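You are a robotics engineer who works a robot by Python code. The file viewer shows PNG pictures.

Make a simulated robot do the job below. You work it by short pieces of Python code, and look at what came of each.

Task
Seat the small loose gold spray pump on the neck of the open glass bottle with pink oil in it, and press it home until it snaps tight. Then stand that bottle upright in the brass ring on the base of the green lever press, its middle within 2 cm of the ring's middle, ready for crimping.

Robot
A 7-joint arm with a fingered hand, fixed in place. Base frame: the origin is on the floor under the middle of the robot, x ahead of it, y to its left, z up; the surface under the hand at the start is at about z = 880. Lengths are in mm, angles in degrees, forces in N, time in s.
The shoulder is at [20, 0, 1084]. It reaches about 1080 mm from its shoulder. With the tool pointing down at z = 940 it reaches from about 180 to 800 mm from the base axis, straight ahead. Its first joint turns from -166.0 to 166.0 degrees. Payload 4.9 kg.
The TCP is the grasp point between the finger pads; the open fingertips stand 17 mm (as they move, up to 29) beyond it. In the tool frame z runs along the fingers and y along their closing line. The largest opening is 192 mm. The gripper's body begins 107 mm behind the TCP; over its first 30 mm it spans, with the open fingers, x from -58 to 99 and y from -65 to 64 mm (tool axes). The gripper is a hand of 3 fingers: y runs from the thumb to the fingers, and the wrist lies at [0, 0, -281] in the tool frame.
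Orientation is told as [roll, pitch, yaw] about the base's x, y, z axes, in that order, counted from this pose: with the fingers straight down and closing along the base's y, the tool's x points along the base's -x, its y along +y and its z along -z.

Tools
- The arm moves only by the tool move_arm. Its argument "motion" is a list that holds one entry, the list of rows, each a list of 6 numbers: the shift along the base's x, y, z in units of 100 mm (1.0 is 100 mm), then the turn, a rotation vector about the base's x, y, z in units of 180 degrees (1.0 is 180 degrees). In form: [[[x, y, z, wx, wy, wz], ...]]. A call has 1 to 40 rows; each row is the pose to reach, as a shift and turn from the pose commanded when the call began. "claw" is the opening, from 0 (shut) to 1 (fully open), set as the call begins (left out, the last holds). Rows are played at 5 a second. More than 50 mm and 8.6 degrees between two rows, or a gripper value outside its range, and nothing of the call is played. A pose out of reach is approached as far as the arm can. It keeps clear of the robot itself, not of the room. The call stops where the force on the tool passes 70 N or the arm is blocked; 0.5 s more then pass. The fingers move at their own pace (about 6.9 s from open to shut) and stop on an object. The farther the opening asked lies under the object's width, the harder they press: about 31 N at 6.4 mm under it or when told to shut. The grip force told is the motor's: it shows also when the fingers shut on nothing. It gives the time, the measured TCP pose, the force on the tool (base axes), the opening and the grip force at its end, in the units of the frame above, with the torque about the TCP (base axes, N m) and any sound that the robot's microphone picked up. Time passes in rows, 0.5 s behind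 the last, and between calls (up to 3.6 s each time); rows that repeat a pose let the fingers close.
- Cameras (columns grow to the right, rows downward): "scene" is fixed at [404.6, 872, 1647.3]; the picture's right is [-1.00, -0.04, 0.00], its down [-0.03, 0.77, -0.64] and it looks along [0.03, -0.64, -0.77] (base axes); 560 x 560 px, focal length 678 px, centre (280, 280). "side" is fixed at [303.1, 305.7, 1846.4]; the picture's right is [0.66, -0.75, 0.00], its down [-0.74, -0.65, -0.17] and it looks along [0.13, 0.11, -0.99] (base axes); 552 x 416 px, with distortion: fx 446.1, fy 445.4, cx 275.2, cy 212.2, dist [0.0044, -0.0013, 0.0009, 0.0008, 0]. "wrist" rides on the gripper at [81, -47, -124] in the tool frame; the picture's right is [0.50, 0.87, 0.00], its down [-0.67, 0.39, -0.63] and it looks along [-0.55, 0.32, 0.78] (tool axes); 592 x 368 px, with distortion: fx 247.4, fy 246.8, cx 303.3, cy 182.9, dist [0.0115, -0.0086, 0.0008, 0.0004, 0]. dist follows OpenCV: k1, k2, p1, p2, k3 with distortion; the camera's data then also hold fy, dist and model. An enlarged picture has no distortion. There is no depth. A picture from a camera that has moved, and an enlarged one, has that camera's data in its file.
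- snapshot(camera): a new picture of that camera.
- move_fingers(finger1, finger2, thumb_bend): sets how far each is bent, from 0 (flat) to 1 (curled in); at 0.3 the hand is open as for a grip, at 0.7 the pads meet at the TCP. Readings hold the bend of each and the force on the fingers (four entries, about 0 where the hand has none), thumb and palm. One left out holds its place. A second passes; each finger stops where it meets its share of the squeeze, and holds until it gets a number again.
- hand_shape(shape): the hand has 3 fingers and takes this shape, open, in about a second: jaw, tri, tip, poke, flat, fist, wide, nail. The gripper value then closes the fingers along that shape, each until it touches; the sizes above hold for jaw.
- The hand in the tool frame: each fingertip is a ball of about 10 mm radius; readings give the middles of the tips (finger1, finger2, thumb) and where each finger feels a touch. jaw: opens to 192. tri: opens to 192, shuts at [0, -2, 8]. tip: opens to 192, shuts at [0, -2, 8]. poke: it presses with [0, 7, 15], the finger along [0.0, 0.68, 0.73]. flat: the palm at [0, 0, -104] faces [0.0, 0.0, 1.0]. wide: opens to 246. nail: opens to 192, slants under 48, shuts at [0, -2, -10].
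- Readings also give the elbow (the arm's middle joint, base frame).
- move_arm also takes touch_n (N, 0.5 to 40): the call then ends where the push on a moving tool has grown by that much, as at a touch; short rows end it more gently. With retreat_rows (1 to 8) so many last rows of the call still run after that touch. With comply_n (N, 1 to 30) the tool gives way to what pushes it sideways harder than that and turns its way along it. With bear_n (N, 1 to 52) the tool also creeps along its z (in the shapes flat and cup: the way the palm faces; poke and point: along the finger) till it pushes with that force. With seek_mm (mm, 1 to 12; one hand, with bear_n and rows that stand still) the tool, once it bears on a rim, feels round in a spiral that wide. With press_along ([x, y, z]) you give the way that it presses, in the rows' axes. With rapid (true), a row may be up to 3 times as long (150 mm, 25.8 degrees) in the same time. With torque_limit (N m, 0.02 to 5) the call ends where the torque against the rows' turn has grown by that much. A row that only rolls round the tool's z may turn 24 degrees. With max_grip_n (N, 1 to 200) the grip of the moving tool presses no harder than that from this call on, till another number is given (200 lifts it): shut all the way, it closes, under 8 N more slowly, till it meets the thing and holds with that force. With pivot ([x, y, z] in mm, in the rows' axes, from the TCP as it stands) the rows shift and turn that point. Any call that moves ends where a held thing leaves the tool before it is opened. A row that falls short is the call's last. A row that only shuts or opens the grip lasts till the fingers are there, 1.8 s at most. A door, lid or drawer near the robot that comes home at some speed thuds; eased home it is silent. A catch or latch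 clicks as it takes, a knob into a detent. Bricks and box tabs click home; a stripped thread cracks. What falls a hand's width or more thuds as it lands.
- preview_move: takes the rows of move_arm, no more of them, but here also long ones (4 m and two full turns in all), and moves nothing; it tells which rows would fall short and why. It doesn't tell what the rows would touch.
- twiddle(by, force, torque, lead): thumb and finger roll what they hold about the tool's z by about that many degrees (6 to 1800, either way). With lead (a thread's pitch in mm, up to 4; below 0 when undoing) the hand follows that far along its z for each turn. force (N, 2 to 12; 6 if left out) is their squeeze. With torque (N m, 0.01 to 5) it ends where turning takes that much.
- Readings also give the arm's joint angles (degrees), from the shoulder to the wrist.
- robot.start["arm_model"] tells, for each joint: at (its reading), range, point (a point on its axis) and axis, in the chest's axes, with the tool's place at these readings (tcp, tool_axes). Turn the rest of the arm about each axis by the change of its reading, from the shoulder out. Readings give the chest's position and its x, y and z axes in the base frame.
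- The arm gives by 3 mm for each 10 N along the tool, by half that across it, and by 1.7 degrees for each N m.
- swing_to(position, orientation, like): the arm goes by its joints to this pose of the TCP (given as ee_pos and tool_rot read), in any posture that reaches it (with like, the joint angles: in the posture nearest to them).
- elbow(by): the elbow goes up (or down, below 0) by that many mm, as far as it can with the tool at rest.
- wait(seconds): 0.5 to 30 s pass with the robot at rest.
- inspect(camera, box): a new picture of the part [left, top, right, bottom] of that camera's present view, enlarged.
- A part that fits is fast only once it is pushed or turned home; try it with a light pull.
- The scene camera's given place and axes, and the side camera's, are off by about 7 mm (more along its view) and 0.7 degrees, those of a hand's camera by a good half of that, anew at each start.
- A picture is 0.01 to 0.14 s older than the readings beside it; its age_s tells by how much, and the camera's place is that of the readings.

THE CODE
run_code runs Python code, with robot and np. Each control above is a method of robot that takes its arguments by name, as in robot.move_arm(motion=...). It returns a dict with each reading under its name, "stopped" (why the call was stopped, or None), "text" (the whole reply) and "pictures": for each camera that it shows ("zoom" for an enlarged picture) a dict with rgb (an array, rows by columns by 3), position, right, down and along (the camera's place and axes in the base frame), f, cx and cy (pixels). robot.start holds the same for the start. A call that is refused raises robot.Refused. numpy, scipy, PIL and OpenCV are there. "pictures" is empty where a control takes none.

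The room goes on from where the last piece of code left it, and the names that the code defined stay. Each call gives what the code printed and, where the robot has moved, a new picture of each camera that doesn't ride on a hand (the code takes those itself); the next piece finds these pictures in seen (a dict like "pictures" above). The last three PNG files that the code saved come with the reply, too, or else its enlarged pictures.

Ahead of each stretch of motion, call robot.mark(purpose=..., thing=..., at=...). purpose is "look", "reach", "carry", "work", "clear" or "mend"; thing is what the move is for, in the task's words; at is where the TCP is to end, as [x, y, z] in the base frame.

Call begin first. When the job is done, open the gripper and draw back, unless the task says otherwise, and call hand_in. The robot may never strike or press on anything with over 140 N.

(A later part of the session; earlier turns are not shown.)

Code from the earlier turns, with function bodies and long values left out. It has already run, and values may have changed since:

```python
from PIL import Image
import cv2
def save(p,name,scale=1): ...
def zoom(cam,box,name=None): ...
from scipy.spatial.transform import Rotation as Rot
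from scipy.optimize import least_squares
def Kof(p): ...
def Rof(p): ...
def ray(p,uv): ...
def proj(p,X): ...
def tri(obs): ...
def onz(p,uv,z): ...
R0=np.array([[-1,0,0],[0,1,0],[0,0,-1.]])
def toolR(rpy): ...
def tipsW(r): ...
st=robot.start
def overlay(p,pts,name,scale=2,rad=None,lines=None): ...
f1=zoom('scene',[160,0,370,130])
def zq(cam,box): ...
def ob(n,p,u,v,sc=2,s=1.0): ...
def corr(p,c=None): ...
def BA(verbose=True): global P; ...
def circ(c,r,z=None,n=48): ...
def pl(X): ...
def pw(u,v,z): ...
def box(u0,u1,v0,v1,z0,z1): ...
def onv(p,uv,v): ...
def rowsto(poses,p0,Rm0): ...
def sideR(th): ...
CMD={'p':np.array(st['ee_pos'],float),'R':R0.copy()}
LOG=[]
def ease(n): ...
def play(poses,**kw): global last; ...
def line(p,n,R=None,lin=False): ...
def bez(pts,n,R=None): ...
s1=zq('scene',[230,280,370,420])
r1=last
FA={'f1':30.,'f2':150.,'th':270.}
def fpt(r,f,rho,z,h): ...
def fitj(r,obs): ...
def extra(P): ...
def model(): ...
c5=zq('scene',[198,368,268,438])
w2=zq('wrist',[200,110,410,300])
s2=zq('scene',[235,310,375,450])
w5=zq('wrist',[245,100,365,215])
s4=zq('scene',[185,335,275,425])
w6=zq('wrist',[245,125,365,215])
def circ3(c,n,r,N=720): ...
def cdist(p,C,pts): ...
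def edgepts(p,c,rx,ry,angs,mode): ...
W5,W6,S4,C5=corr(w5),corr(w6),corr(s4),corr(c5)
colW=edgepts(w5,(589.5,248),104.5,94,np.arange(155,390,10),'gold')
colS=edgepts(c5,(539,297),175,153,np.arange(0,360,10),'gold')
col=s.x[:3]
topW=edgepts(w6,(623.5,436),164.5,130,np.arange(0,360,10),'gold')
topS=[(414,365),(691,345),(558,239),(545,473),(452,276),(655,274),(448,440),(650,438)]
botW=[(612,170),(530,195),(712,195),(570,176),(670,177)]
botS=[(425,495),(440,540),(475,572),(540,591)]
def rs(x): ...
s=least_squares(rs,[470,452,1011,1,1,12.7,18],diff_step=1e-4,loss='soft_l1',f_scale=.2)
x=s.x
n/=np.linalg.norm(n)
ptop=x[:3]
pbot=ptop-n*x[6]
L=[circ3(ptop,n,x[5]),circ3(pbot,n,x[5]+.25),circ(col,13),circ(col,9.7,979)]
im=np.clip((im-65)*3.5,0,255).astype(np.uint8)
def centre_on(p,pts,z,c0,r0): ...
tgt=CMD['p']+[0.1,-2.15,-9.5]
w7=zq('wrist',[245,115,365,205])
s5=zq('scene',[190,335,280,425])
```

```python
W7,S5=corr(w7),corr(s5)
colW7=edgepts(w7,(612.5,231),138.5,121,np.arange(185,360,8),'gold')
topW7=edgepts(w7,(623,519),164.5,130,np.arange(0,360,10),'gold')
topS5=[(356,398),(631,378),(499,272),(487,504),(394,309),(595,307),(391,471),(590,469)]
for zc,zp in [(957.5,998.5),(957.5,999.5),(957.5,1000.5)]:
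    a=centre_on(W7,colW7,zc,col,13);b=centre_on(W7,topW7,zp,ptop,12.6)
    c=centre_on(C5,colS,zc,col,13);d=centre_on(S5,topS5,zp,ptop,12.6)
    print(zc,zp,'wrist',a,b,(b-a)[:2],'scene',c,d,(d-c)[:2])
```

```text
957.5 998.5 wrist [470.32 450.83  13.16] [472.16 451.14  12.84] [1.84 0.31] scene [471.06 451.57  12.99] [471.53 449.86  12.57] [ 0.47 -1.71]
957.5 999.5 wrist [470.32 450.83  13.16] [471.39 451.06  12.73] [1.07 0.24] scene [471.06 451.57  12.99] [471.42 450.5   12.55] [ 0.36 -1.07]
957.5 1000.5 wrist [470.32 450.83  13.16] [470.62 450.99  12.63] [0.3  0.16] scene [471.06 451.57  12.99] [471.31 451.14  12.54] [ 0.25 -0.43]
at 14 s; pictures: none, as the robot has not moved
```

```python
a=CMD['p']+[-0.3,-0.2,-1.5]
robot.mark(purpose='work',thing='gold spray pump',at=[float(a[0]),float(a[1]),980.])
ps=[(a+[0,0,-2.2*i],CMD['R']) for i in range(11)]
r=play(ps,touch_n=6)
w8=zq('wrist',[245,115,365,205]);s6=zq('scene',[190,345,280,435])
save(w8,'o1.png',2);save(s6,'o2.png',2)
```

```text
time_s: 16.8
ee_pos: [470.6, 450.1, 980.8]
tool_rot: [-0.1, 0.3, -26.7]
ft_force: [0.2, 0.0, 1.8]
ft_torque: [0.02, 0.02, -0.02]
opening: 22.5
finger_force: 30.9
shape: jaw
bend: [0.67, 0.66, 0.65]
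finger forces: [28.1, 31.4, 0.1, 0.1, 28.9, 0.0]
fingertips: [[15.6, 9.3, 5.3], [-16.6, 10.5, 6.8], [0.1, -18.0, 6.2]]
touch: [[10.0, 6.6, 6.1], [-12.3, 6.6, 6.7], [-0.3, -12.1, 6.0]]
joint angles: [-51.1, 26.9, 10.1, 72.4, 0.2, 70.6, -12.2]
elbow: [159.3, 173.5, 1367.7]
joints allow a turn about the tool's z of: [180.0, -160.0]
chest position: [0.5, 0.5, 1082.9]
chest axes: [[1.0, 0.0002, 0.0], [-0.0002, 1.0, -0.0001], [0.0, 0.0001, 1.0]]
stopped in row 11: the force on the tool changed by as much as was asked; the commanded pose now lies on the row's line, as far along as the tool got
at 17 s; pictures: scene, side, o1.png, o2.png
```

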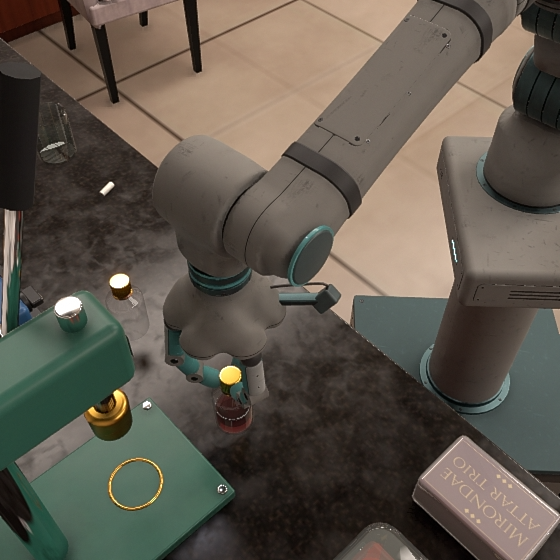

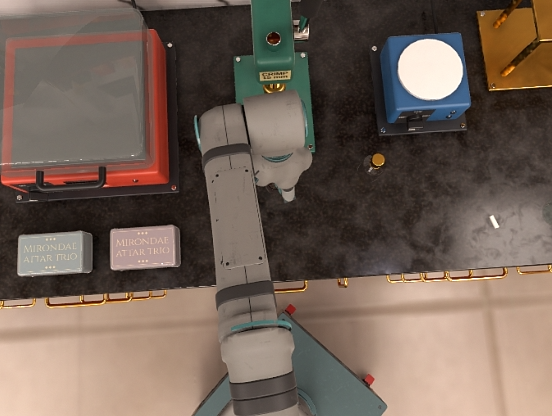

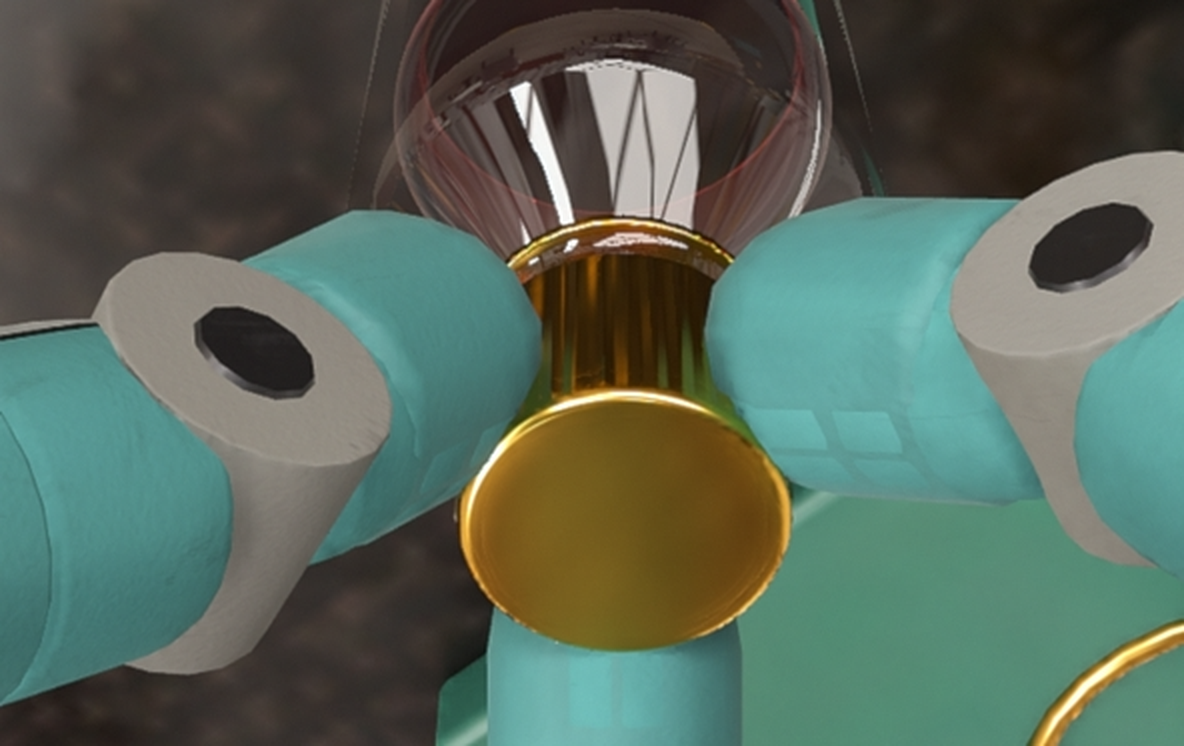

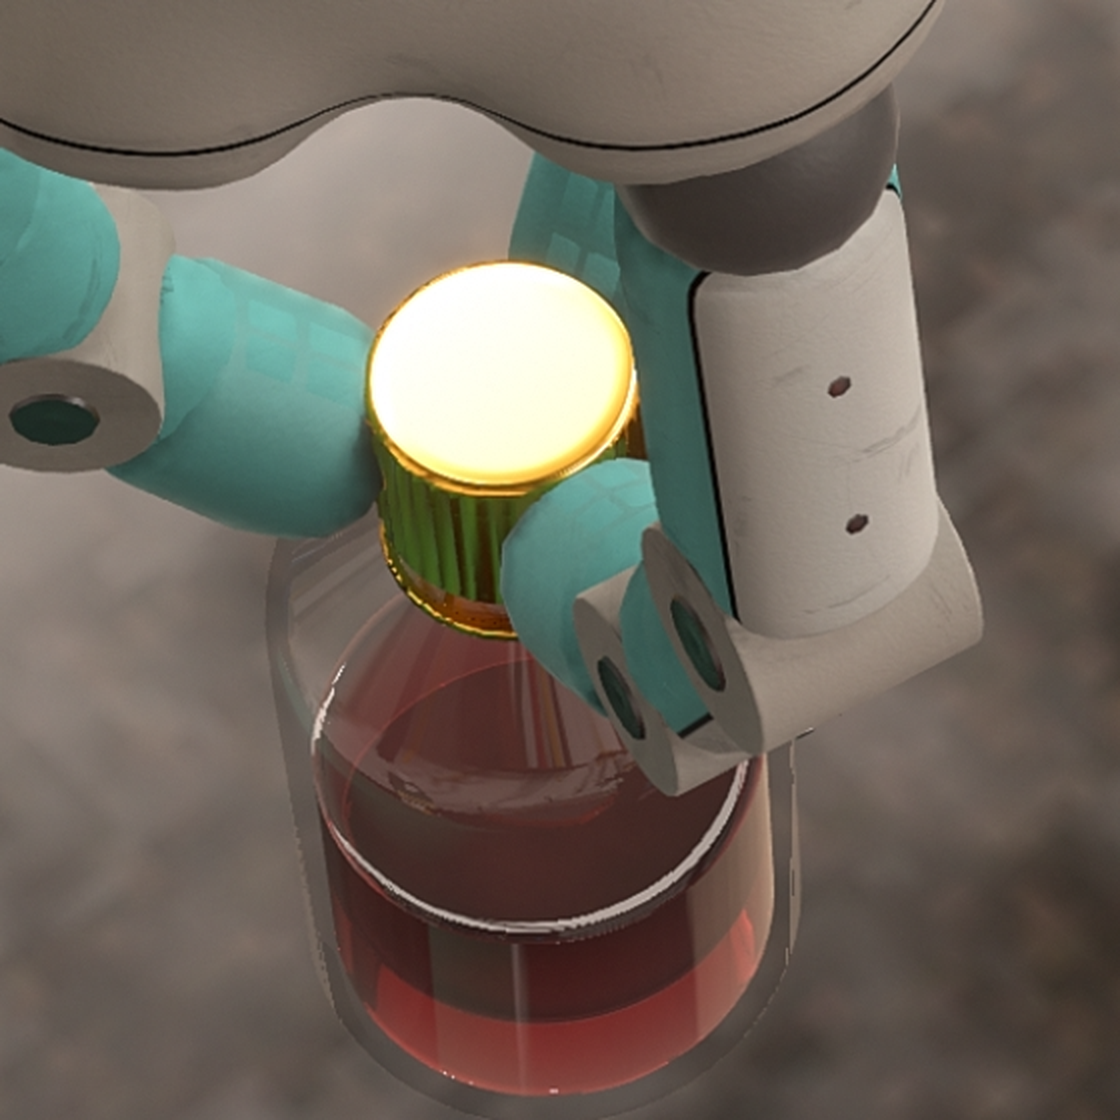

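```python
CMD['p'][:2]=a[:2]
a=CMD['p'].copy()
ps=[(a+[0,0,-1.5*(i+1)],CMD['R']) for i in range(10)]
r=play(ps,touch_n=30)
CMD['p'][:2]=a[:2]
w9=zq('wrist',[245,115,365,205]);s7=zq('scene',[190,345,280,435])
save(w9,'o1.png',2);save(s7,'o2.png',2)
```

```text
time_s: 19.2
ee_pos: [471.8, 451.7, 978.9]
tool_rot: [0.5, 0.1, -26.7]
ft_force: [-2.5, -2.1, 23.1]
ft_torque: [-0.07, 0.03, 0.0]
opening: 24.1
finger_force: 30.8
shape: jaw
bend: [0.67, 0.67, 0.65]
finger forces: [32.5, 33.0, 0.0, 0.0, 35.4, 0.1]
fingertips: [[15.6, 9.3, 5.3], [-16.6, 9.6, 6.0], [0.1, -18.0, 6.2]]
touch: [[9.4, 6.9, 6.6], [-12.1, 5.5, 5.7], [-1.1, -12.6, 6.1]]
joint angles: [-51.1, 26.9, 10.3, 72.5, 0.1, 69.8, -12.2]
elbow: [158.2, 173.1, 1366.1]
joints allow a turn about the tool's z of: [180.0, -160.0]
chest position: [0.3, 0.3, 1082.9]
chest axes: [[1.0, 0.0002, 0.0003], [-0.0002, 1.0, 0.0002], [-0.0003, -0.0002, 1.0]]
heard: snap
at 19 s; pictures: scene, side, o1.png, o2.png
```

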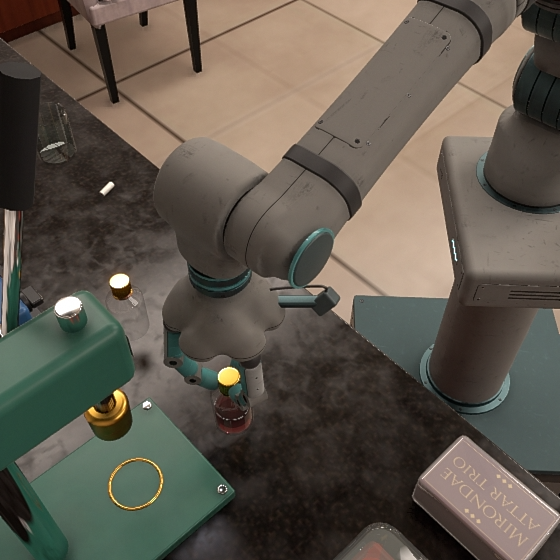

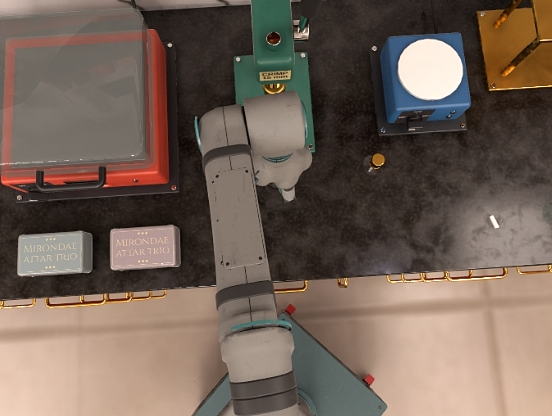

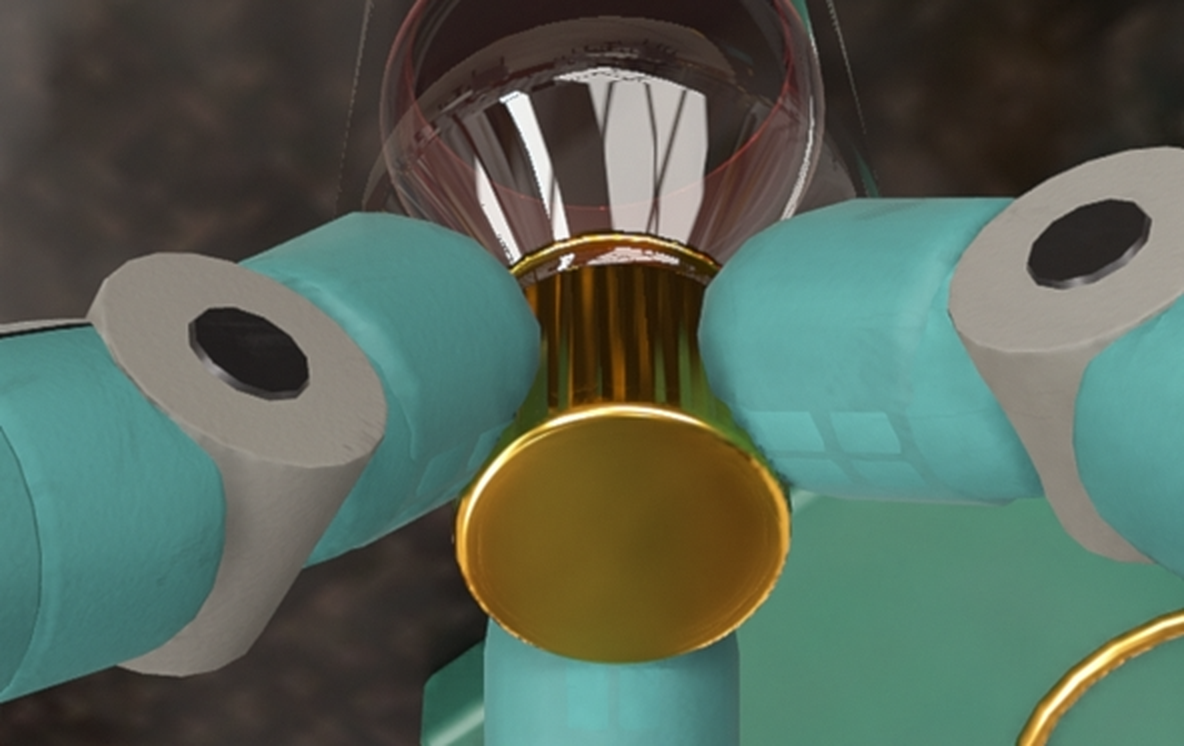

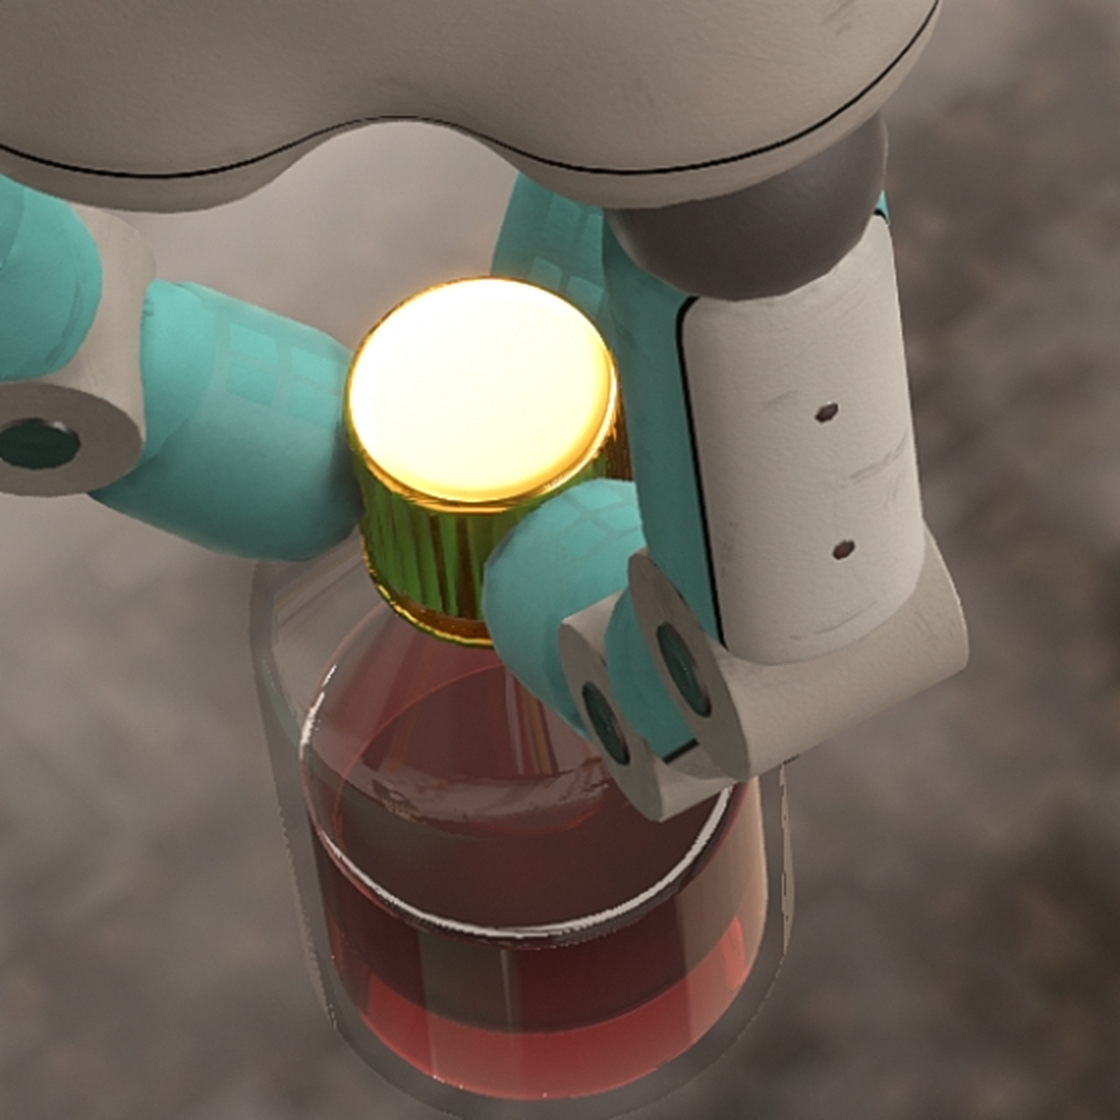

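```python
print(CMD['p'])
tgt=np.array([a[0],a[1],987.5])
robot.mark(purpose='work',thing='gold spray pump',at=[float(x) for x in tgt])
r=play(line(tgt,7))
w10=zq('wrist',[225,75,385,205]);s8=zq('scene',[190,345,280,435])
save(w10,'o1.png',2);save(s8,'o2.png',2)
w11=robot.snapshot(camera='wrist')['pictures']['wrist'];w11['cam']='wrist'
s9=zq('scene',[150,250,350,450]);save(s9,'o3.png',2);r9=r
```

```text
[469.7  449.34 965.8 ]
time_s: 20.9
ee_pos: [470.5, 450.6, 987.3]
tool_rot: [-0.1, 0.1, -26.7]
ft_force: [0.0, 0.3, -2.1]
ft_torque: [-0.01, -0.02, 0.01]
opening: 23.9
finger_force: 31.4
shape: jaw
bend: [0.67, 0.66, 0.65]
finger forces: [29.6, 31.3, 0.0, 0.1, 29.9, 0.1]
fingertips: [[15.6, 9.3, 5.3], [-17.0, 10.2, 6.9], [0.1, -18.0, 6.2]]
touch: [[10.0, 7.8, 6.1], [-11.8, 5.8, 7.2], [-0.4, -12.0, 6.0]]
joint angles: [-51.1, 26.9, 9.8, 72.0, 0.2, 71.4, -12.2]
elbow: [158.9, 173.1, 1366.3]
joints allow a turn about the tool's z of: [180.0, -160.0]
chest position: [0.6, 0.5, 1082.9]
chest axes: [[1.0, 0.0002, -0.0001], [-0.0002, 1.0, -0.0001], [0.0001, 0.0001, 1.0]]
at 21 s; pictures: scene, side, o1.png, o2.png, o3.png
```

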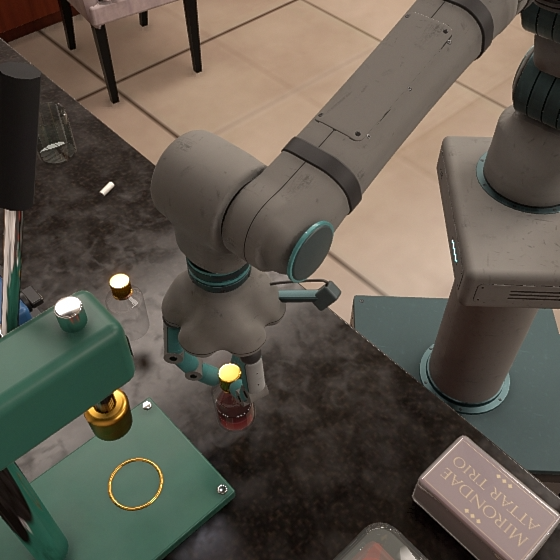

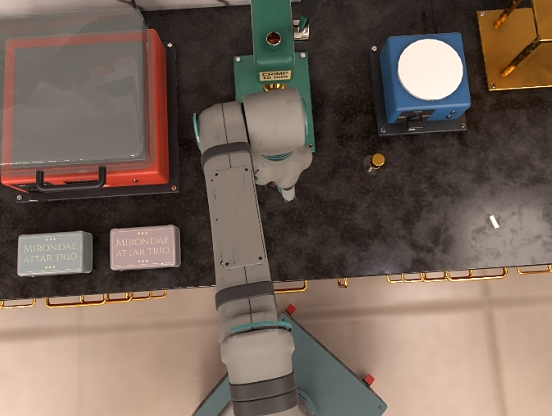

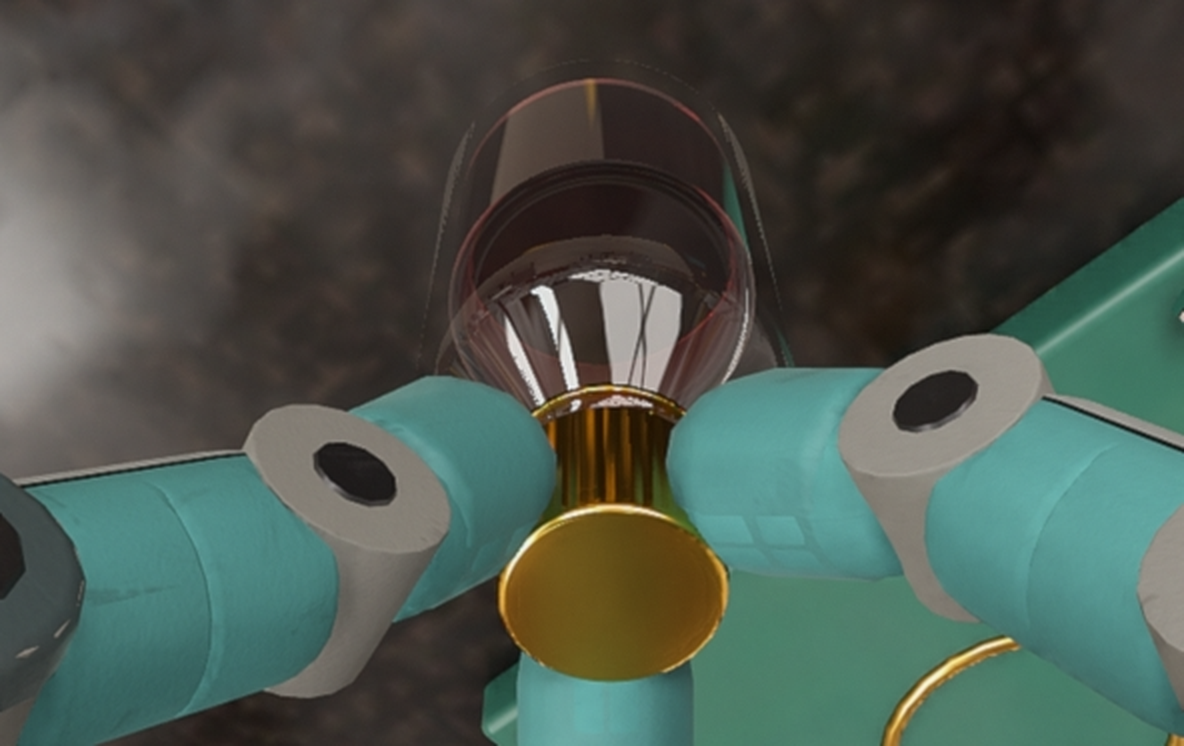

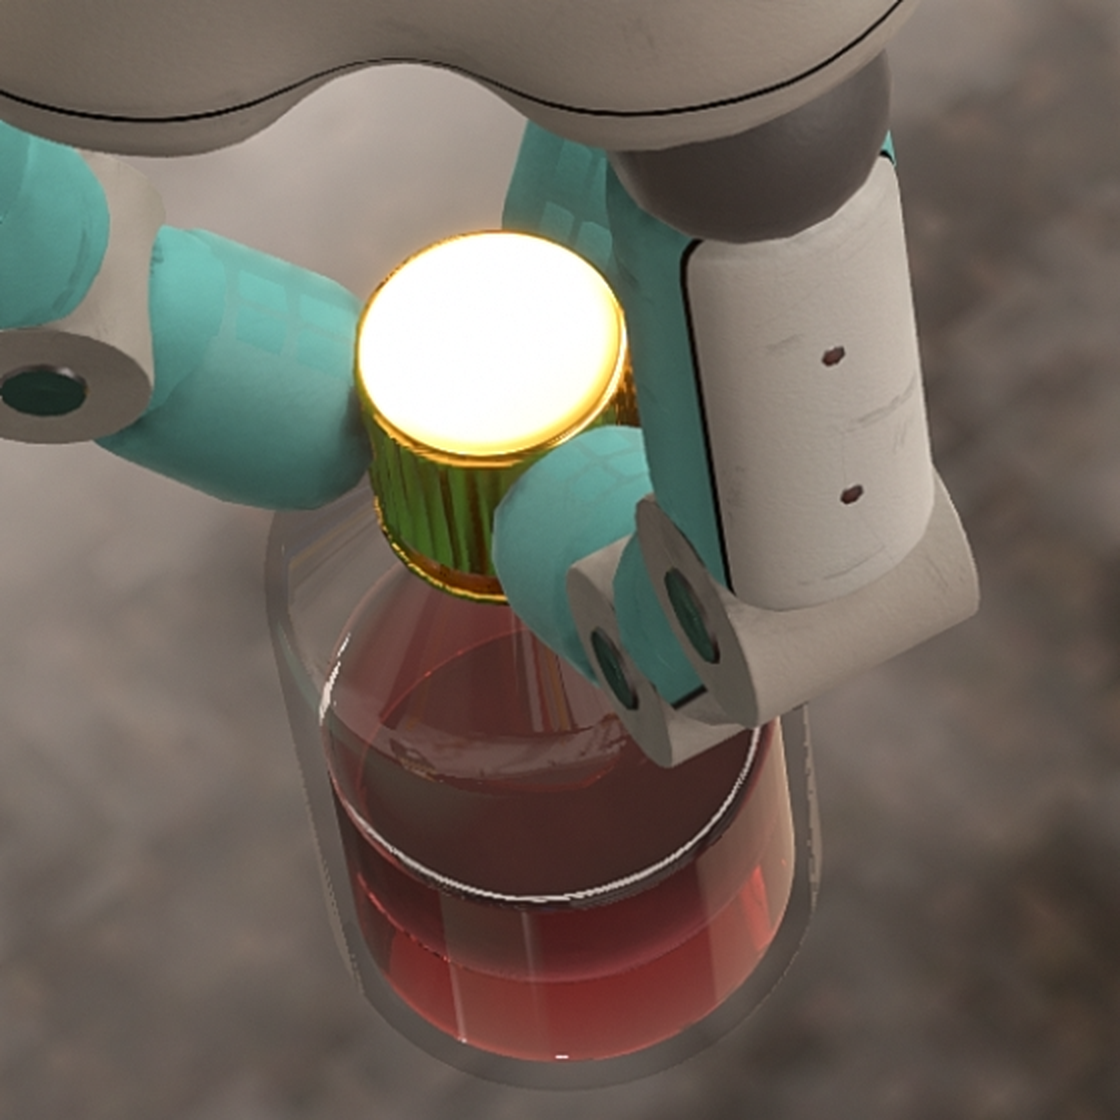

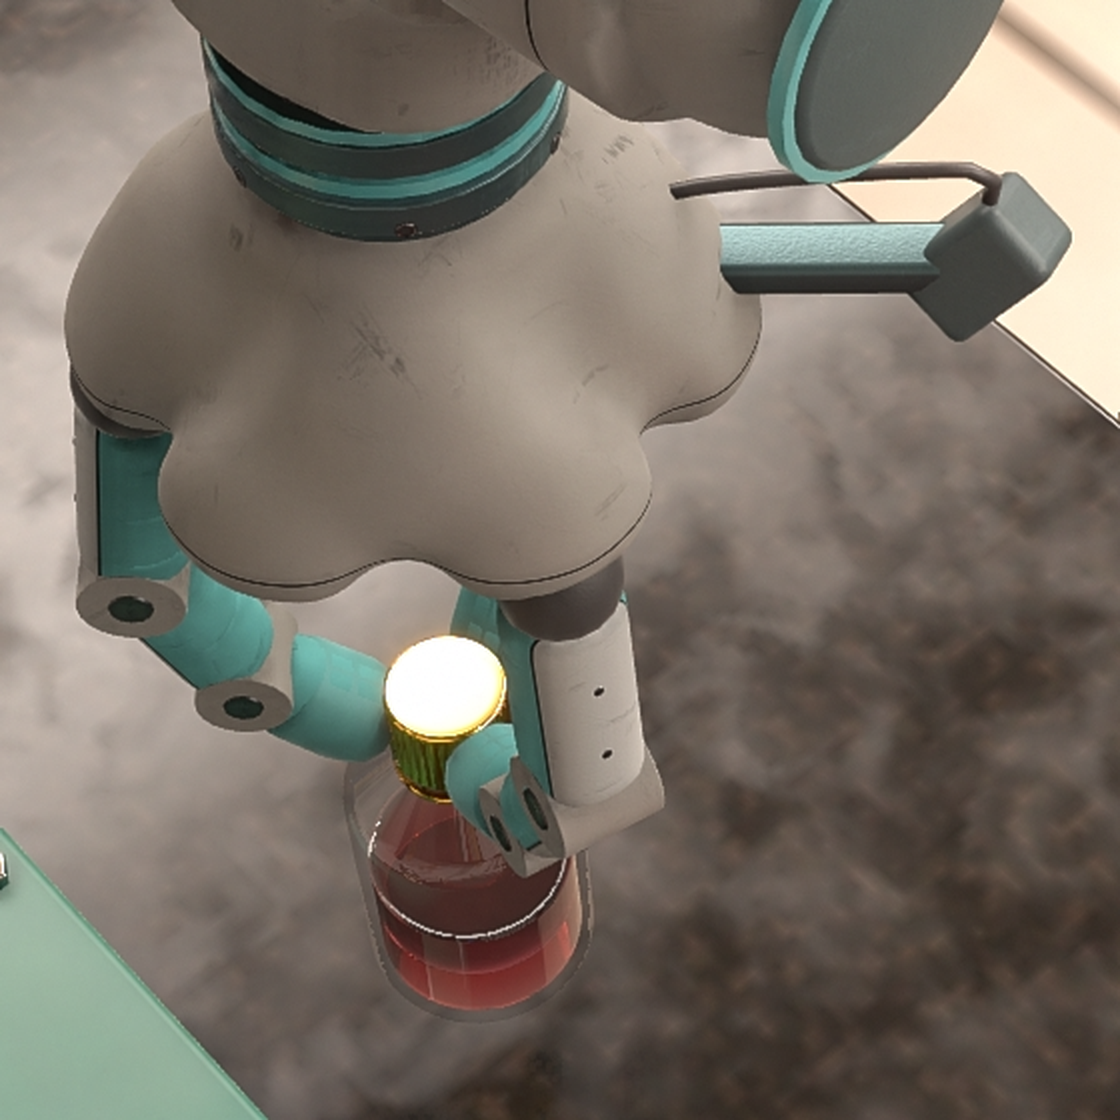

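```python
def jfix(r,p,f,h,uv):
    s=least_squares(lambda x:proj(corr(p),fpt(r,f,x[0],x[1],h))[0]-np.array(uv)/2,[60,-30]);return s.x
r2=LOG[1]
print('19',jfix(r9,s9,'f2',-13,(131,608)),jfix(r9,s9,'f2',-11,(243,707)))
print('29',jfix(r2,s2,'f2',-13,(145,428)),jfix(r2,s2,'f2',-11,(256,556)))
print('29 fit PIP',fitj(r2,[(s2,'f2',-1,(145,428),800),(s2,'f1',1,(745,716),800),(w2,'th',1,(55,208),130),(w2,'f1',-1,(1170,217),130)]))
print('29 fit DIP',fitj(r2,[(s2,'f2',-1,(256,556),800),(s2,'f1',1,(679,761),800),(w2,'th',1,(358,148),130),(w2,'f1',-1,(897,106),130)]))
print('35',jfix(r1,s1,'f2',-13,(233,629)),jfix(r1,s1,'f2',-11,(323,734)))
print('106',jfix(st,f1,'f2',-13,(175,284)),jfix(st,f1,'f2',-11,(126,474)))
print('wrist 29',jfix(r2,w2,'th',13,(55,208)),jfix(r2,w2,'th',11,(358,148)),jfix(r2,w2,'f1',-11,(897,106)))
AM=st['arm_model']
def FK(q):
    R=np.eye(3);t=np.zeros(3);pts=[]
    for i in range(7):
        ax=R@np.array(AM['axis'][i]);pt=R@np.array(AM['point'][i])+t;pts.append(pt)
        dR=Rot.from_rotvec(ax/np.linalg.norm(ax)*np.radians(q[i]-AM['at'][i])).as_matrix()
        R=dR@R;t=dR@(t-pt)+pt
    ch=np.array(st['chest position'])
    return R@np.array(AM['tcp'])+t+ch,R@np.array(AM['tool_axes']).T,np.array(pts)+ch
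print(FK(r9['joint angles']))
```

```text
19 [ 59.16 -48.7 ] [41.43 -9.51]
29 [ 66.01 -49.55] [49.59 -9.2 ]
29 fit PIP (array([ 66.91, -48.91,  12.21]), array([-0.84, -0.28,  0.13, -0.3 ,  2.06,  0.71,  1.5 , -0.91]))
29 fit DIP (array([47.73, -7.21,  8.52]), array([ 1.73, -1.01,  0.53, -1.95, -2.66, -4.4 , -1.29,  1.03]))
35 [ 71.85 -52.97] [ 56.8  -11.81]
106 [ 88.69 -59.22] [102.52 -19.41]
wrist 29 [ 68.05 -49.87] [ 44.11 -16.36] [ 49.11 -10.3 ]
(array([470.13, 450.72, 986.98]), array([[-0.89,  0.45, -0.  ],
       [ 0.45,  0.89,  0.  ],
       [ 0.  , -0.  , -1.  ]]), array([[  20.5 ,    0.4 ,  909.7 ],
       [  20.49,    0.4 , 1083.1 ],
       [  71.79,   64.07, 1244.42],
       [ 159.6 ,  172.93, 1365.83],
       [ 247.73,  282.23, 1360.19],
       [ 471.15,  450.51, 1268.08],
       [ 470.9 ,  450.57, 1198.08]]))
at 21 s; pictures: none, as the robot has not moved
```

```python
from scipy.optimize import minimize
ZT=881.;ZP=895.5
U=(P['bLb']-P['bL'])+(P['bRb']-P['bR']);U[2]=0;U/=np.linalg.norm(U);V=np.cross([0,0,1],U)
def hand(rhos):
    C=[];Rr=[]
    for f,rho in zip(['f1','f2','th'],rhos):
        a=np.radians(FA[f]);e=np.array([np.cos(a),np.sin(a),0]);ez=np.array([0,0,1.])
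        xs=[19,29,35.6,70,106]
        J=[(46,-112,16),(np.interp(rho,xs,[60,66.5,70,82,87]),np.interp(rho,xs,[-48.5,-49.5,-51,-55,-57]),15),
           (np.interp(rho,xs,[41.5,49.5,55,79,101]),np.interp(rho,xs,[-10,-10,-11,-17,-18.5]),12.5),(rho,7.5,10)]
        for A,B in zip(J[:-1],J[1:]):
            for t in np.linspace(0,1,5):
                q=np.array(A)*(1-t)+np.array(B)*t;C.append(q[0]*e+q[1]*ez);Rr.append(q[2])
    for a in np.radians(np.arange(0,360,30)):
        for z in (-120,-140): C.append([48*np.cos(a),48*np.sin(a),z]);Rr.append(18)
    C+=[[0,0,-135],[85,-49,-129],[0,0,-211],[0,0,-281]];Rr+=[32,22,50,65]
    return np.array(C,float),np.array(Rr,float)
def sdcyl(X,c,r,z0,z1):
    d=np.c_[np.linalg.norm(X[:,:2]-c[:2],axis=1)-r,np.abs(X[:,2]-(z0+z1)/2)-(z1-z0)/2]
    return np.linalg.norm(np.maximum(d,0),axis=1)+np.minimum(d.max(1),0)
def sdbox(X,u0,u1,v0,v1,z0,z1):
    Q=np.c_[(X-P['ring'])@U,(X-P['ring'])@V,X[:,2]];lo=np.array([u0,v0,z0]);hi=np.array([u1,v1,z1])
    d=np.abs(Q-(lo+hi)/2)-(hi-lo)/2
    return np.linalg.norm(np.maximum(d,0),axis=1)+np.minimum(d.max(1),0)
def clear(p,R,H,b,zb=ZT):
    X=p+H[0]@R.T;r=H[1]
    bot=np.min([sdcyl(X,b,24.7,zb,zb+64),sdcyl(X,b,19,zb,zb+71),sdcyl(X,b,13,zb,zb+100)],0)
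    return {'bottle':(bot-r).min(),'table':(X[:,2]-r-ZT).min(),'plate':(sdbox(X,-80,160,-86,86,870,ZP+4)-r).min(),
      'die':(np.minimum(sdcyl(X,P['ring'],21,1042,1078),sdcyl(X,P['ring'],13,1042,1230))-r).min(),'head':(sdbox(X,-32,170,-34,34,1134,1206)-r).min()}
Z=np.array([0,0,1.])
def azim(p): d=p[:2]-[20.5,.4];return np.arctan2(d[1],d[0])+np.arcsin(68/np.linalg.norm(d))
E2=np.array([np.cos(np.radians(150)),np.sin(np.radians(150)),0])
def ori(p,th,psi):
    al=azim(p);f=np.array([np.cos(al),np.sin(al),0]);l=np.cross(Z,f)
    Ry=Rot.from_euler('z',np.degrees(al)-120+psi,degrees=True).as_matrix()@R0
    return Rot.from_rotvec(-l*np.radians(th)).as_matrix()@Ry
def sidepose(b,zc,th=55,off=43.):
    p=np.array([b[0],b[1],zc])
    for _ in range(5):
        R=ori(p,th,0);p=np.array([b[0],b[1],zc])-R@(E2*off+[0,0,7])
    return p,R
B0=np.array([471.3,451.6,0])
pg,Rg=sidepose(B0,925);print(pg,Rg@E2,Rg[:,2])
Hopen=hand([25.5,78,25.5]);Hsh=hand([18.5,77,18.5])
print('grasp',clear(pg,Rg,Hopen,B0),clear(pg,Rg,Hsh,B0))
for dz in (0,10):
    pr,Rr_=sidepose(P['ring'],925+ZP-ZT+dz);print('ring',pr,clear(pr,Rr_,Hopen,P['ring'],ZP+dz))
print('psi now',-27-(np.degrees(azim(CMD['p']))-120))
```

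```text
[432.77 471.53 929.02] [ 0.82 -0.57 -0.  ] [ 0.47  0.67 -0.57]
grasp {'bottle': np.float64(0.3023963825038116), 'table': np.float64(8.12151680588022), 'plate': np.float64(53.11750057233298), 'die': np.float64(148.2015327911821), 'head': np.float64(181.09969909723017)} {'bottle': np.float64(-0.6975331406982299), 'table': np.float64(11.810430501444557), 'plate': np.float64(53.2766132847681), 'die': np.float64(150.45086507748636), 'head': np.float64(183.7044815617576)}
ring [539.37 571.39 943.52] {'bottle': np.float64(0.3023963825038969), 'table': np.float64(22.621516805880105), 'plate': np.float64(4.1215168058801055), 'die': np.float64(43.40937675113608), 'head': np.float64(78.11921352910663)}
ring [539.37 571.39 953.52] {'bottle': np.float64(0.3023963825038969), 'table': np.float64(32.621516805880105), 'plate': np.float64(14.121516805880105), 'die': np.float64(42.347679876419626), 'head': np.float64(69.70503588907015)}
psi now 41.869545854547766
at 21 s; pictures: none, as the robot has not moved
```

```python
OFF=23.
pg,Rg=sidepose(B0,925,off=OFF);print(pg)
Hopen=hand([25.5,74,25.5]);Hsh=hand([18.5,56.5,18.5])
fm=lambda d:{k:round(float(v),1) for k,v in d.items()}
print('grasp',fm(clear(pg,Rg,Hopen,B0)),fm(clear(pg,Rg,Hsh,B0)))
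for dz in (0,10):
    pr,Rr_=sidepose(P['ring'],925+ZP-ZT+dz,off=OFF);print('ring',pr,fm(clear(pr,Rr_,Hopen,P['ring'],ZP+dz)))
def bezpt(q,s):
    q=np.array(q,float)
    while len(q)>1: q=q[:-1]*(1-s)+q[1:]*s
    return q[0]
def regrip(p0,pg,x,n):
    psi0=-27-(np.degrees(azim(p0))-120);out=[]
    for s in ease(n):
        p=bezpt([p0,p0+x[:3],(p0+pg)/2+x[3:6],pg+x[6:9],pg],s)
        out.append((p,ori(p,55*s,psi0*(1-s))))
    return out
p0=np.array([470.6,450.6,980.5]);N=20
Hs=[hand([25.5,min(74,33+14*0.2*(i+1)),25.5]) for i in range(N)]
def cost(x):
    ps=regrip(p0,pg,x,N);c=0
    Ps=np.array([p0]+[p for p,_ in ps]);c+=np.linalg.norm(np.diff(Ps,axis=0),axis=1).sum()*.2+(np.diff(Ps,2,axis=0)**2).sum()*.2
    for (p,R),H,s in zip(ps,Hs,ease(N)):
        d=clear(p,R,H,B0);want=min(10,2+60*s,3+40*(1-s))
        c+=max(0,want-d['bottle'])**2+max(0,8-d['table'])**2+max(0,25-d['head'])**2+max(0,25-d['die'])**2
    return c
x0=np.r_[-30,0,20,-30,0,30,-20,0,20.]
so=minimize(cost,x0,method='Powell',options={'maxiter':8});XR=so.x;print(XR,so.fun)
for (p,R),H in zip(regrip(p0,pg,XR,N),Hs): print(p,fm(clear(p,R,H,B0)))
print(robot.preview_move(motion=[rowsto(regrip(p0,pg,XR,N)+[sidepose(P['ring'],950,off=OFF)],CMD['p'],CMD['R'])])['text'])
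```

```text
[449.44 460.78 929.02]
grasp {'bottle': 3.1, 'table': 8.1, 'plate': 52.0, 'die': 137.3, 'head': 174.2} {'bottle': -1.3, 'table': 11.8, 'plate': 54.3, 'die': 140.1, 'head': 177.1}
ring [555.54 559.85 943.52] {'bottle': 3.1, 'table': 22.6, 'plate': 4.1, 'die': 28.5, 'head': 76.6}
ring [555.54 559.85 953.52] {'bottle': 3.1, 'table': 32.6, 'plate': 14.1, 'die': 23.8, 'head': 68.0}
[-24.58   1.71  -2.79 -19.78  -9.39   5.97 -16.5   -7.04  29.97] 17.32323818092155
[470.   450.64 980.43] {'bottle': 2.5, 'table': 81.8, 'plate': 73.5, 'die': 64.0, 'head': 51.1}
[468.26 450.74 980.18] {'bottle': 3.6, 'table': 81.1, 'plate': 73.3, 'die': 67.4, 'head': 54.7}
[465.56 450.85 979.66] {'bottle': 5.4, 'table': 79.9, 'plate': 73.6, 'die': 72.5, 'head': 60.6}
[462.17 450.9  978.75] {'bottle': 7.6, 'table': 78.0, 'plate': 74.2, 'die': 77.1, 'head': 68.5}
[458.38 450.86 977.37] {'bottle': 10.1, 'table': 75.4, 'plate': 75.0, 'die': 83.2, 'head': 77.8}
[454.5  450.72 975.48] {'bottle': 10.5, 'table': 72.1, 'plate': 75.9, 'die': 90.6, 'head': 88.5}
[450.76 450.54 973.1 ] {'bottle': 10.0, 'table': 68.2, 'plate': 76.6, 'die': 99.0, 'head': 99.1}
[447.39 450.42 970.3 ] {'bottle': 9.8, 'table': 63.9, 'plate': 77.2, 'die': 107.4, 'head': 110.3}
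[444.54 450.49 967.17] {'bottle': 10.0, 'table': 59.3, 'plate': 77.4, 'die': 115.4, 'head': 121.9}
[442.33 450.83 963.79] {'bottle': 10.8, 'table': 54.5, 'plate': 77.0, 'die': 122.6, 'head': 133.4}
[440.85 451.52 960.19] {'bottle': 11.2, 'table': 49.7, 'plate': 76.1, 'die': 129.0, 'head': 144.5}
[440.16 452.55 956.35] {'bottle': 10.7, 'table': 44.5, 'plate': 74.2, 'die': 135.2, 'head': 155.0}
[440.26 453.84 952.25] {'bottle': 9.9, 'table': 38.0, 'plate': 71.6, 'die': 140.2, 'head': 164.2}
[441.1  455.29 947.92] {'bottle': 10.1, 'table': 31.6, 'plate': 68.1, 'die': 139.7, 'head': 166.1}
[442.54 456.76 943.45] {'bottle': 8.7, 'table': 25.6, 'plate': 64.3, 'die': 139.1, 'head': 168.0}
[444.36 458.11 939.06] {'bottle': 6.9, 'table': 20.0, 'plate': 60.6, 'die': 138.5, 'head': 169.9}
[446.25 459.24 935.07] {'bottle': 5.2, 'table': 15.2, 'plate': 57.1, 'die': 137.9, 'head': 171.5}
[447.91 460.09 931.85] {'bottle': 4.1, 'table': 11.4, 'plate': 54.4, 'die': 137.6, 'head': 172.9}
[449.04 460.6  929.75] {'bottle': 3.4, 'table': 9.0, 'plate': 52.6, 'die': 137.4, 'head': 173.8}
[449.44 460.78 929.02] {'bottle': 3.1, 'table': 8.1, 'plate': 52.0, 'die': 137.3, 'head': 174.2}
every row is in reach
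fingertips at the last pose, as now bent (base frame): [[557.0, 577.0, 964.0], [574.0, 553.0, 951.0], [546.0, 563.0, 938.0]]
at 21 s; pictures: scene, side
```

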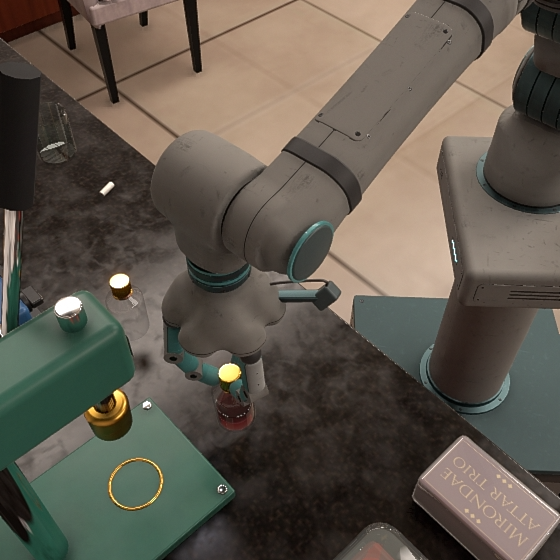

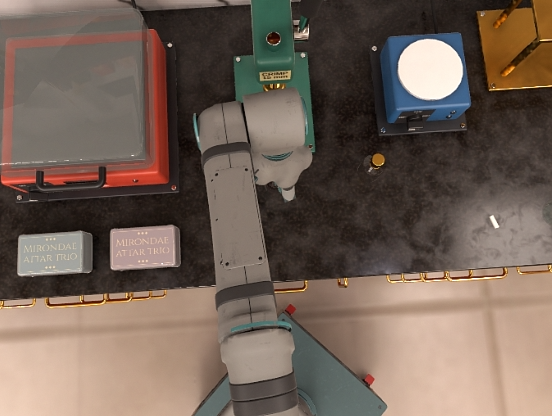

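```python
tgt=np.array([CMD['p'][0],CMD['p'][1],979.3]);a=CMD['p'].copy()
robot.mark(purpose='work',thing='gold spray pump',at=[float(x) for x in tgt])
r=play(line(tgt,4),touch_n=5,max_grip_n=20)
CMD['p'][:2]=a[:2]
robot.mark(purpose='clear',thing='gold spray pump',at=[float(x) for x in CMD['p']])
r=robot.move_fingers(finger1=0.63,finger2=0.40,thumb_bend=0.63);print(r['text']);last=r
w12=zq('wrist',[215,75,395,255]);s10=zq('scene',[175,335,285,445])
save(w12,'o1.png',2);save(s10,'o2.png',2)
```

```text
time_s: 22.0
ee_pos: [469.2, 451.0, 980.7]
tool_rot: [0.0, 0.1, -26.7]
ft_force: [0.0, 0.3, 1.4]
ft_torque: [-0.03, -0.01, 0.02]
opening: 22.6
finger_force: 20.6
shape: jaw
bend: [0.67, 0.66, 0.65]
finger forces: [19.4, 20.3, 0.1, 0.0, 18.8, 0.0]
fingertips: [[16.6, 8.7, 6.2], [-16.7, 9.7, 6.7], [0.2, -19.3, 7.3]]
touch: [[10.2, 6.4, 6.8], [-11.9, 6.3, 6.9], [-1.2, -12.4, 7.4]]
joint angles: [-51.2, 26.9, 10.2, 72.4, 0.2, 70.5, -12.2]
elbow: [159.9, 173.1, 1366.4]
joints allow a turn about the tool's z of: [180.0, -160.0]
chest position: [0.5, 0.5, 1082.9]
chest axes: [[1.0, 0.0002, 0.0], [-0.0002, 1.0, -0.0001], [0.0, 0.0001, 1.0]]
time_s: 23.3
ee_pos: [467.8, 449.0, 979.1]
tool_rot: [-0.1, 0.1, -26.7]
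ft_force: [0.1, 0.1, 0.2]
mean force: [-0.12, 0.02, -0.14]
ft_torque: [-0.01, -0.03, 0.0]
opening: 31.0
finger_force: 0.0
shape: fingers
bend: [0.63, 0.52, 0.63]
finger forces: [0.0, 0.0, 0.0, 0.0, 0.1, 0.0]
fingertips: [[22.6, 12.4, 7.7], [-43.9, 26.0, 11.1], [0.3, -27.6, 8.6]]
joint angles: [-51.1, 26.9, 10.3, 72.4, 0.2, 70.5, -12.2]
elbow: [159.9, 173.1, 1366.4]
chest position: [0.6, 0.5, 1082.9]
chest axes: [[1.0, 0.0002, -0.0001], [-0.0002, 1.0, -0.0001], [0.0001, 0.0001, 1.0]]
at 23 s; pictures: scene, side, o1.png, o2.png
```

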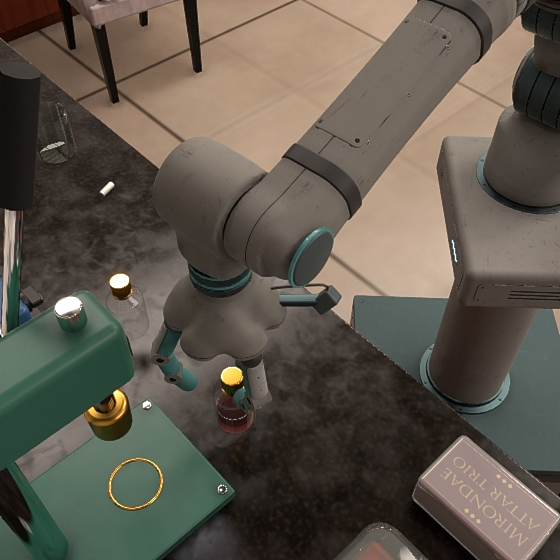

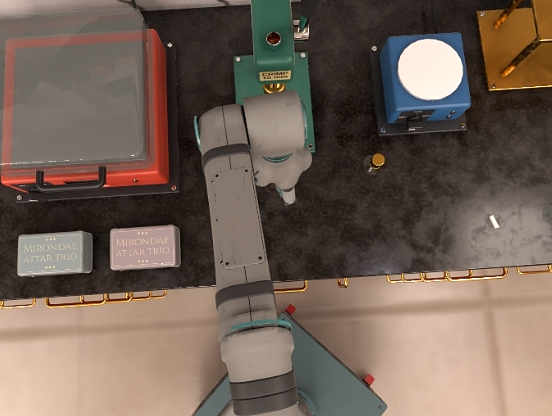

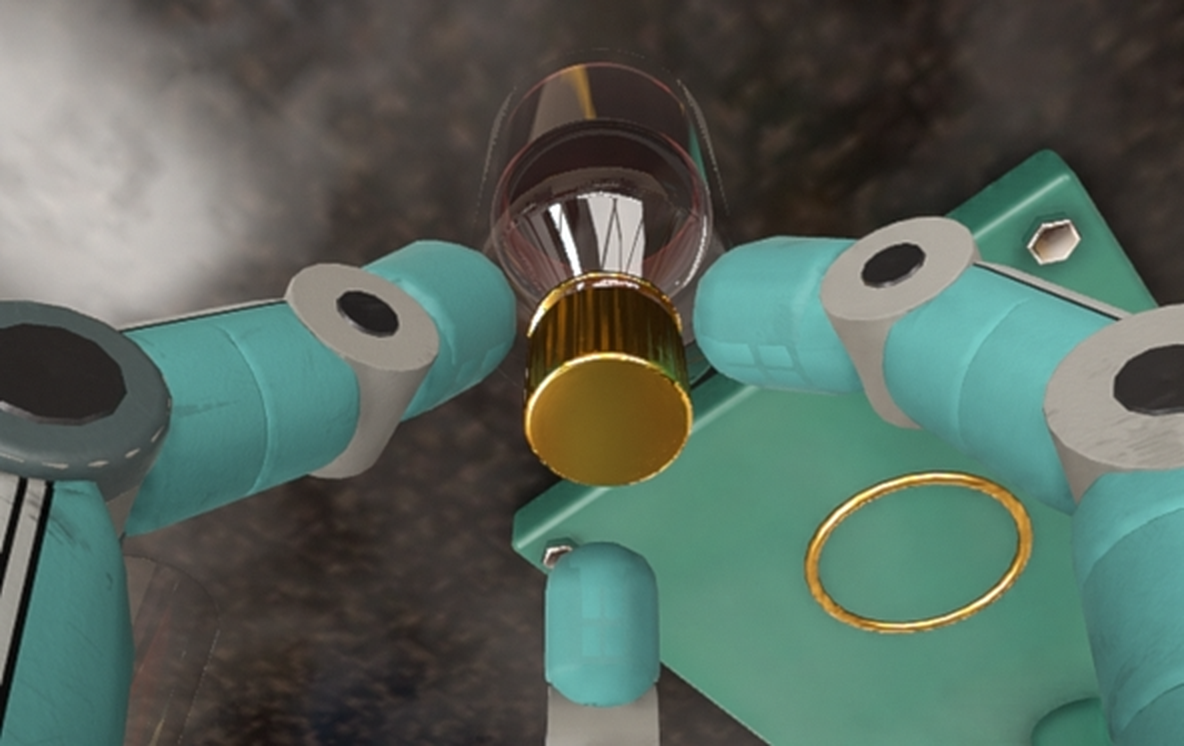

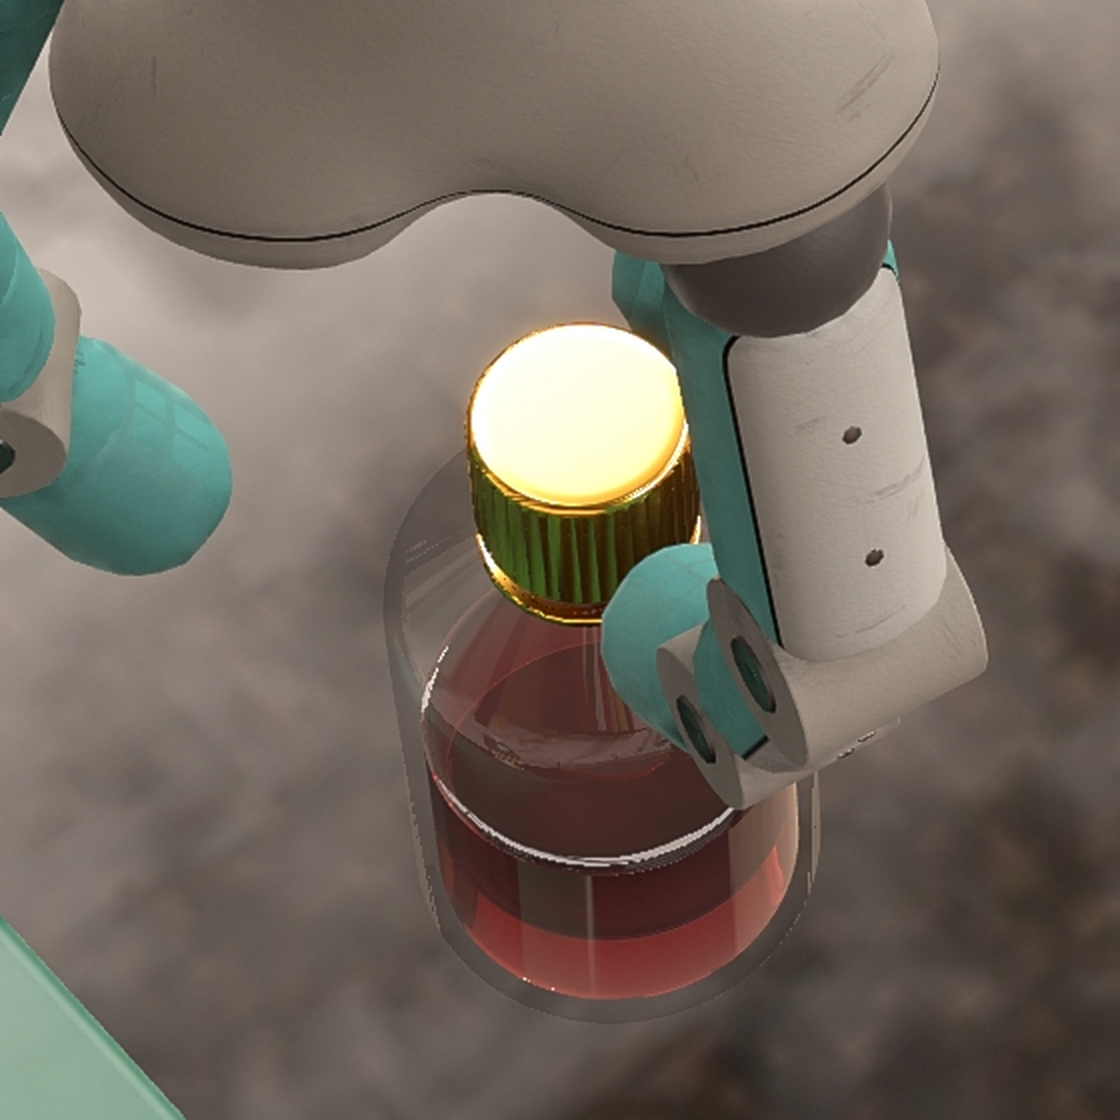

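```python
rr=robot.snapshot(camera='wrist');print(rr['text'])
w13=zq('wrist',[215,75,395,255]);save(w13,'o1.png',2)
print('cap',tri([(corr(w12),(608.5,420)),(corr(s10),(579,417))]))
print('ring from here',onz(corr(w12),(919/2,553/2),896.3),P['ring'])
print('bL',onz(corr(w12),(1054/2,243/2),900),P['bL'])
print('scene only',onz(corr(s10),(579/2,417/2),979.5))
print('cap',tri([(corr(w12),(608.5/2,420/2)),(corr(s10),(579/2,417/2))]))
```

```text
taken
cap (array([ 423.6 ,  514.53, 1050.6 ]), array([30.88, 30.88]))
ring from here [574.2  549.11 896.3 ] [577.08 549.95 896.25]
bL [474.55 552.07 900.  ] [475.91 553.48 899.98]
scene only [469.8  450.93 979.5 ]
cap (array([469.53, 450.92, 978.78]), array([0.5, 0.5]))
at 23 s; pictures: o1.png
```

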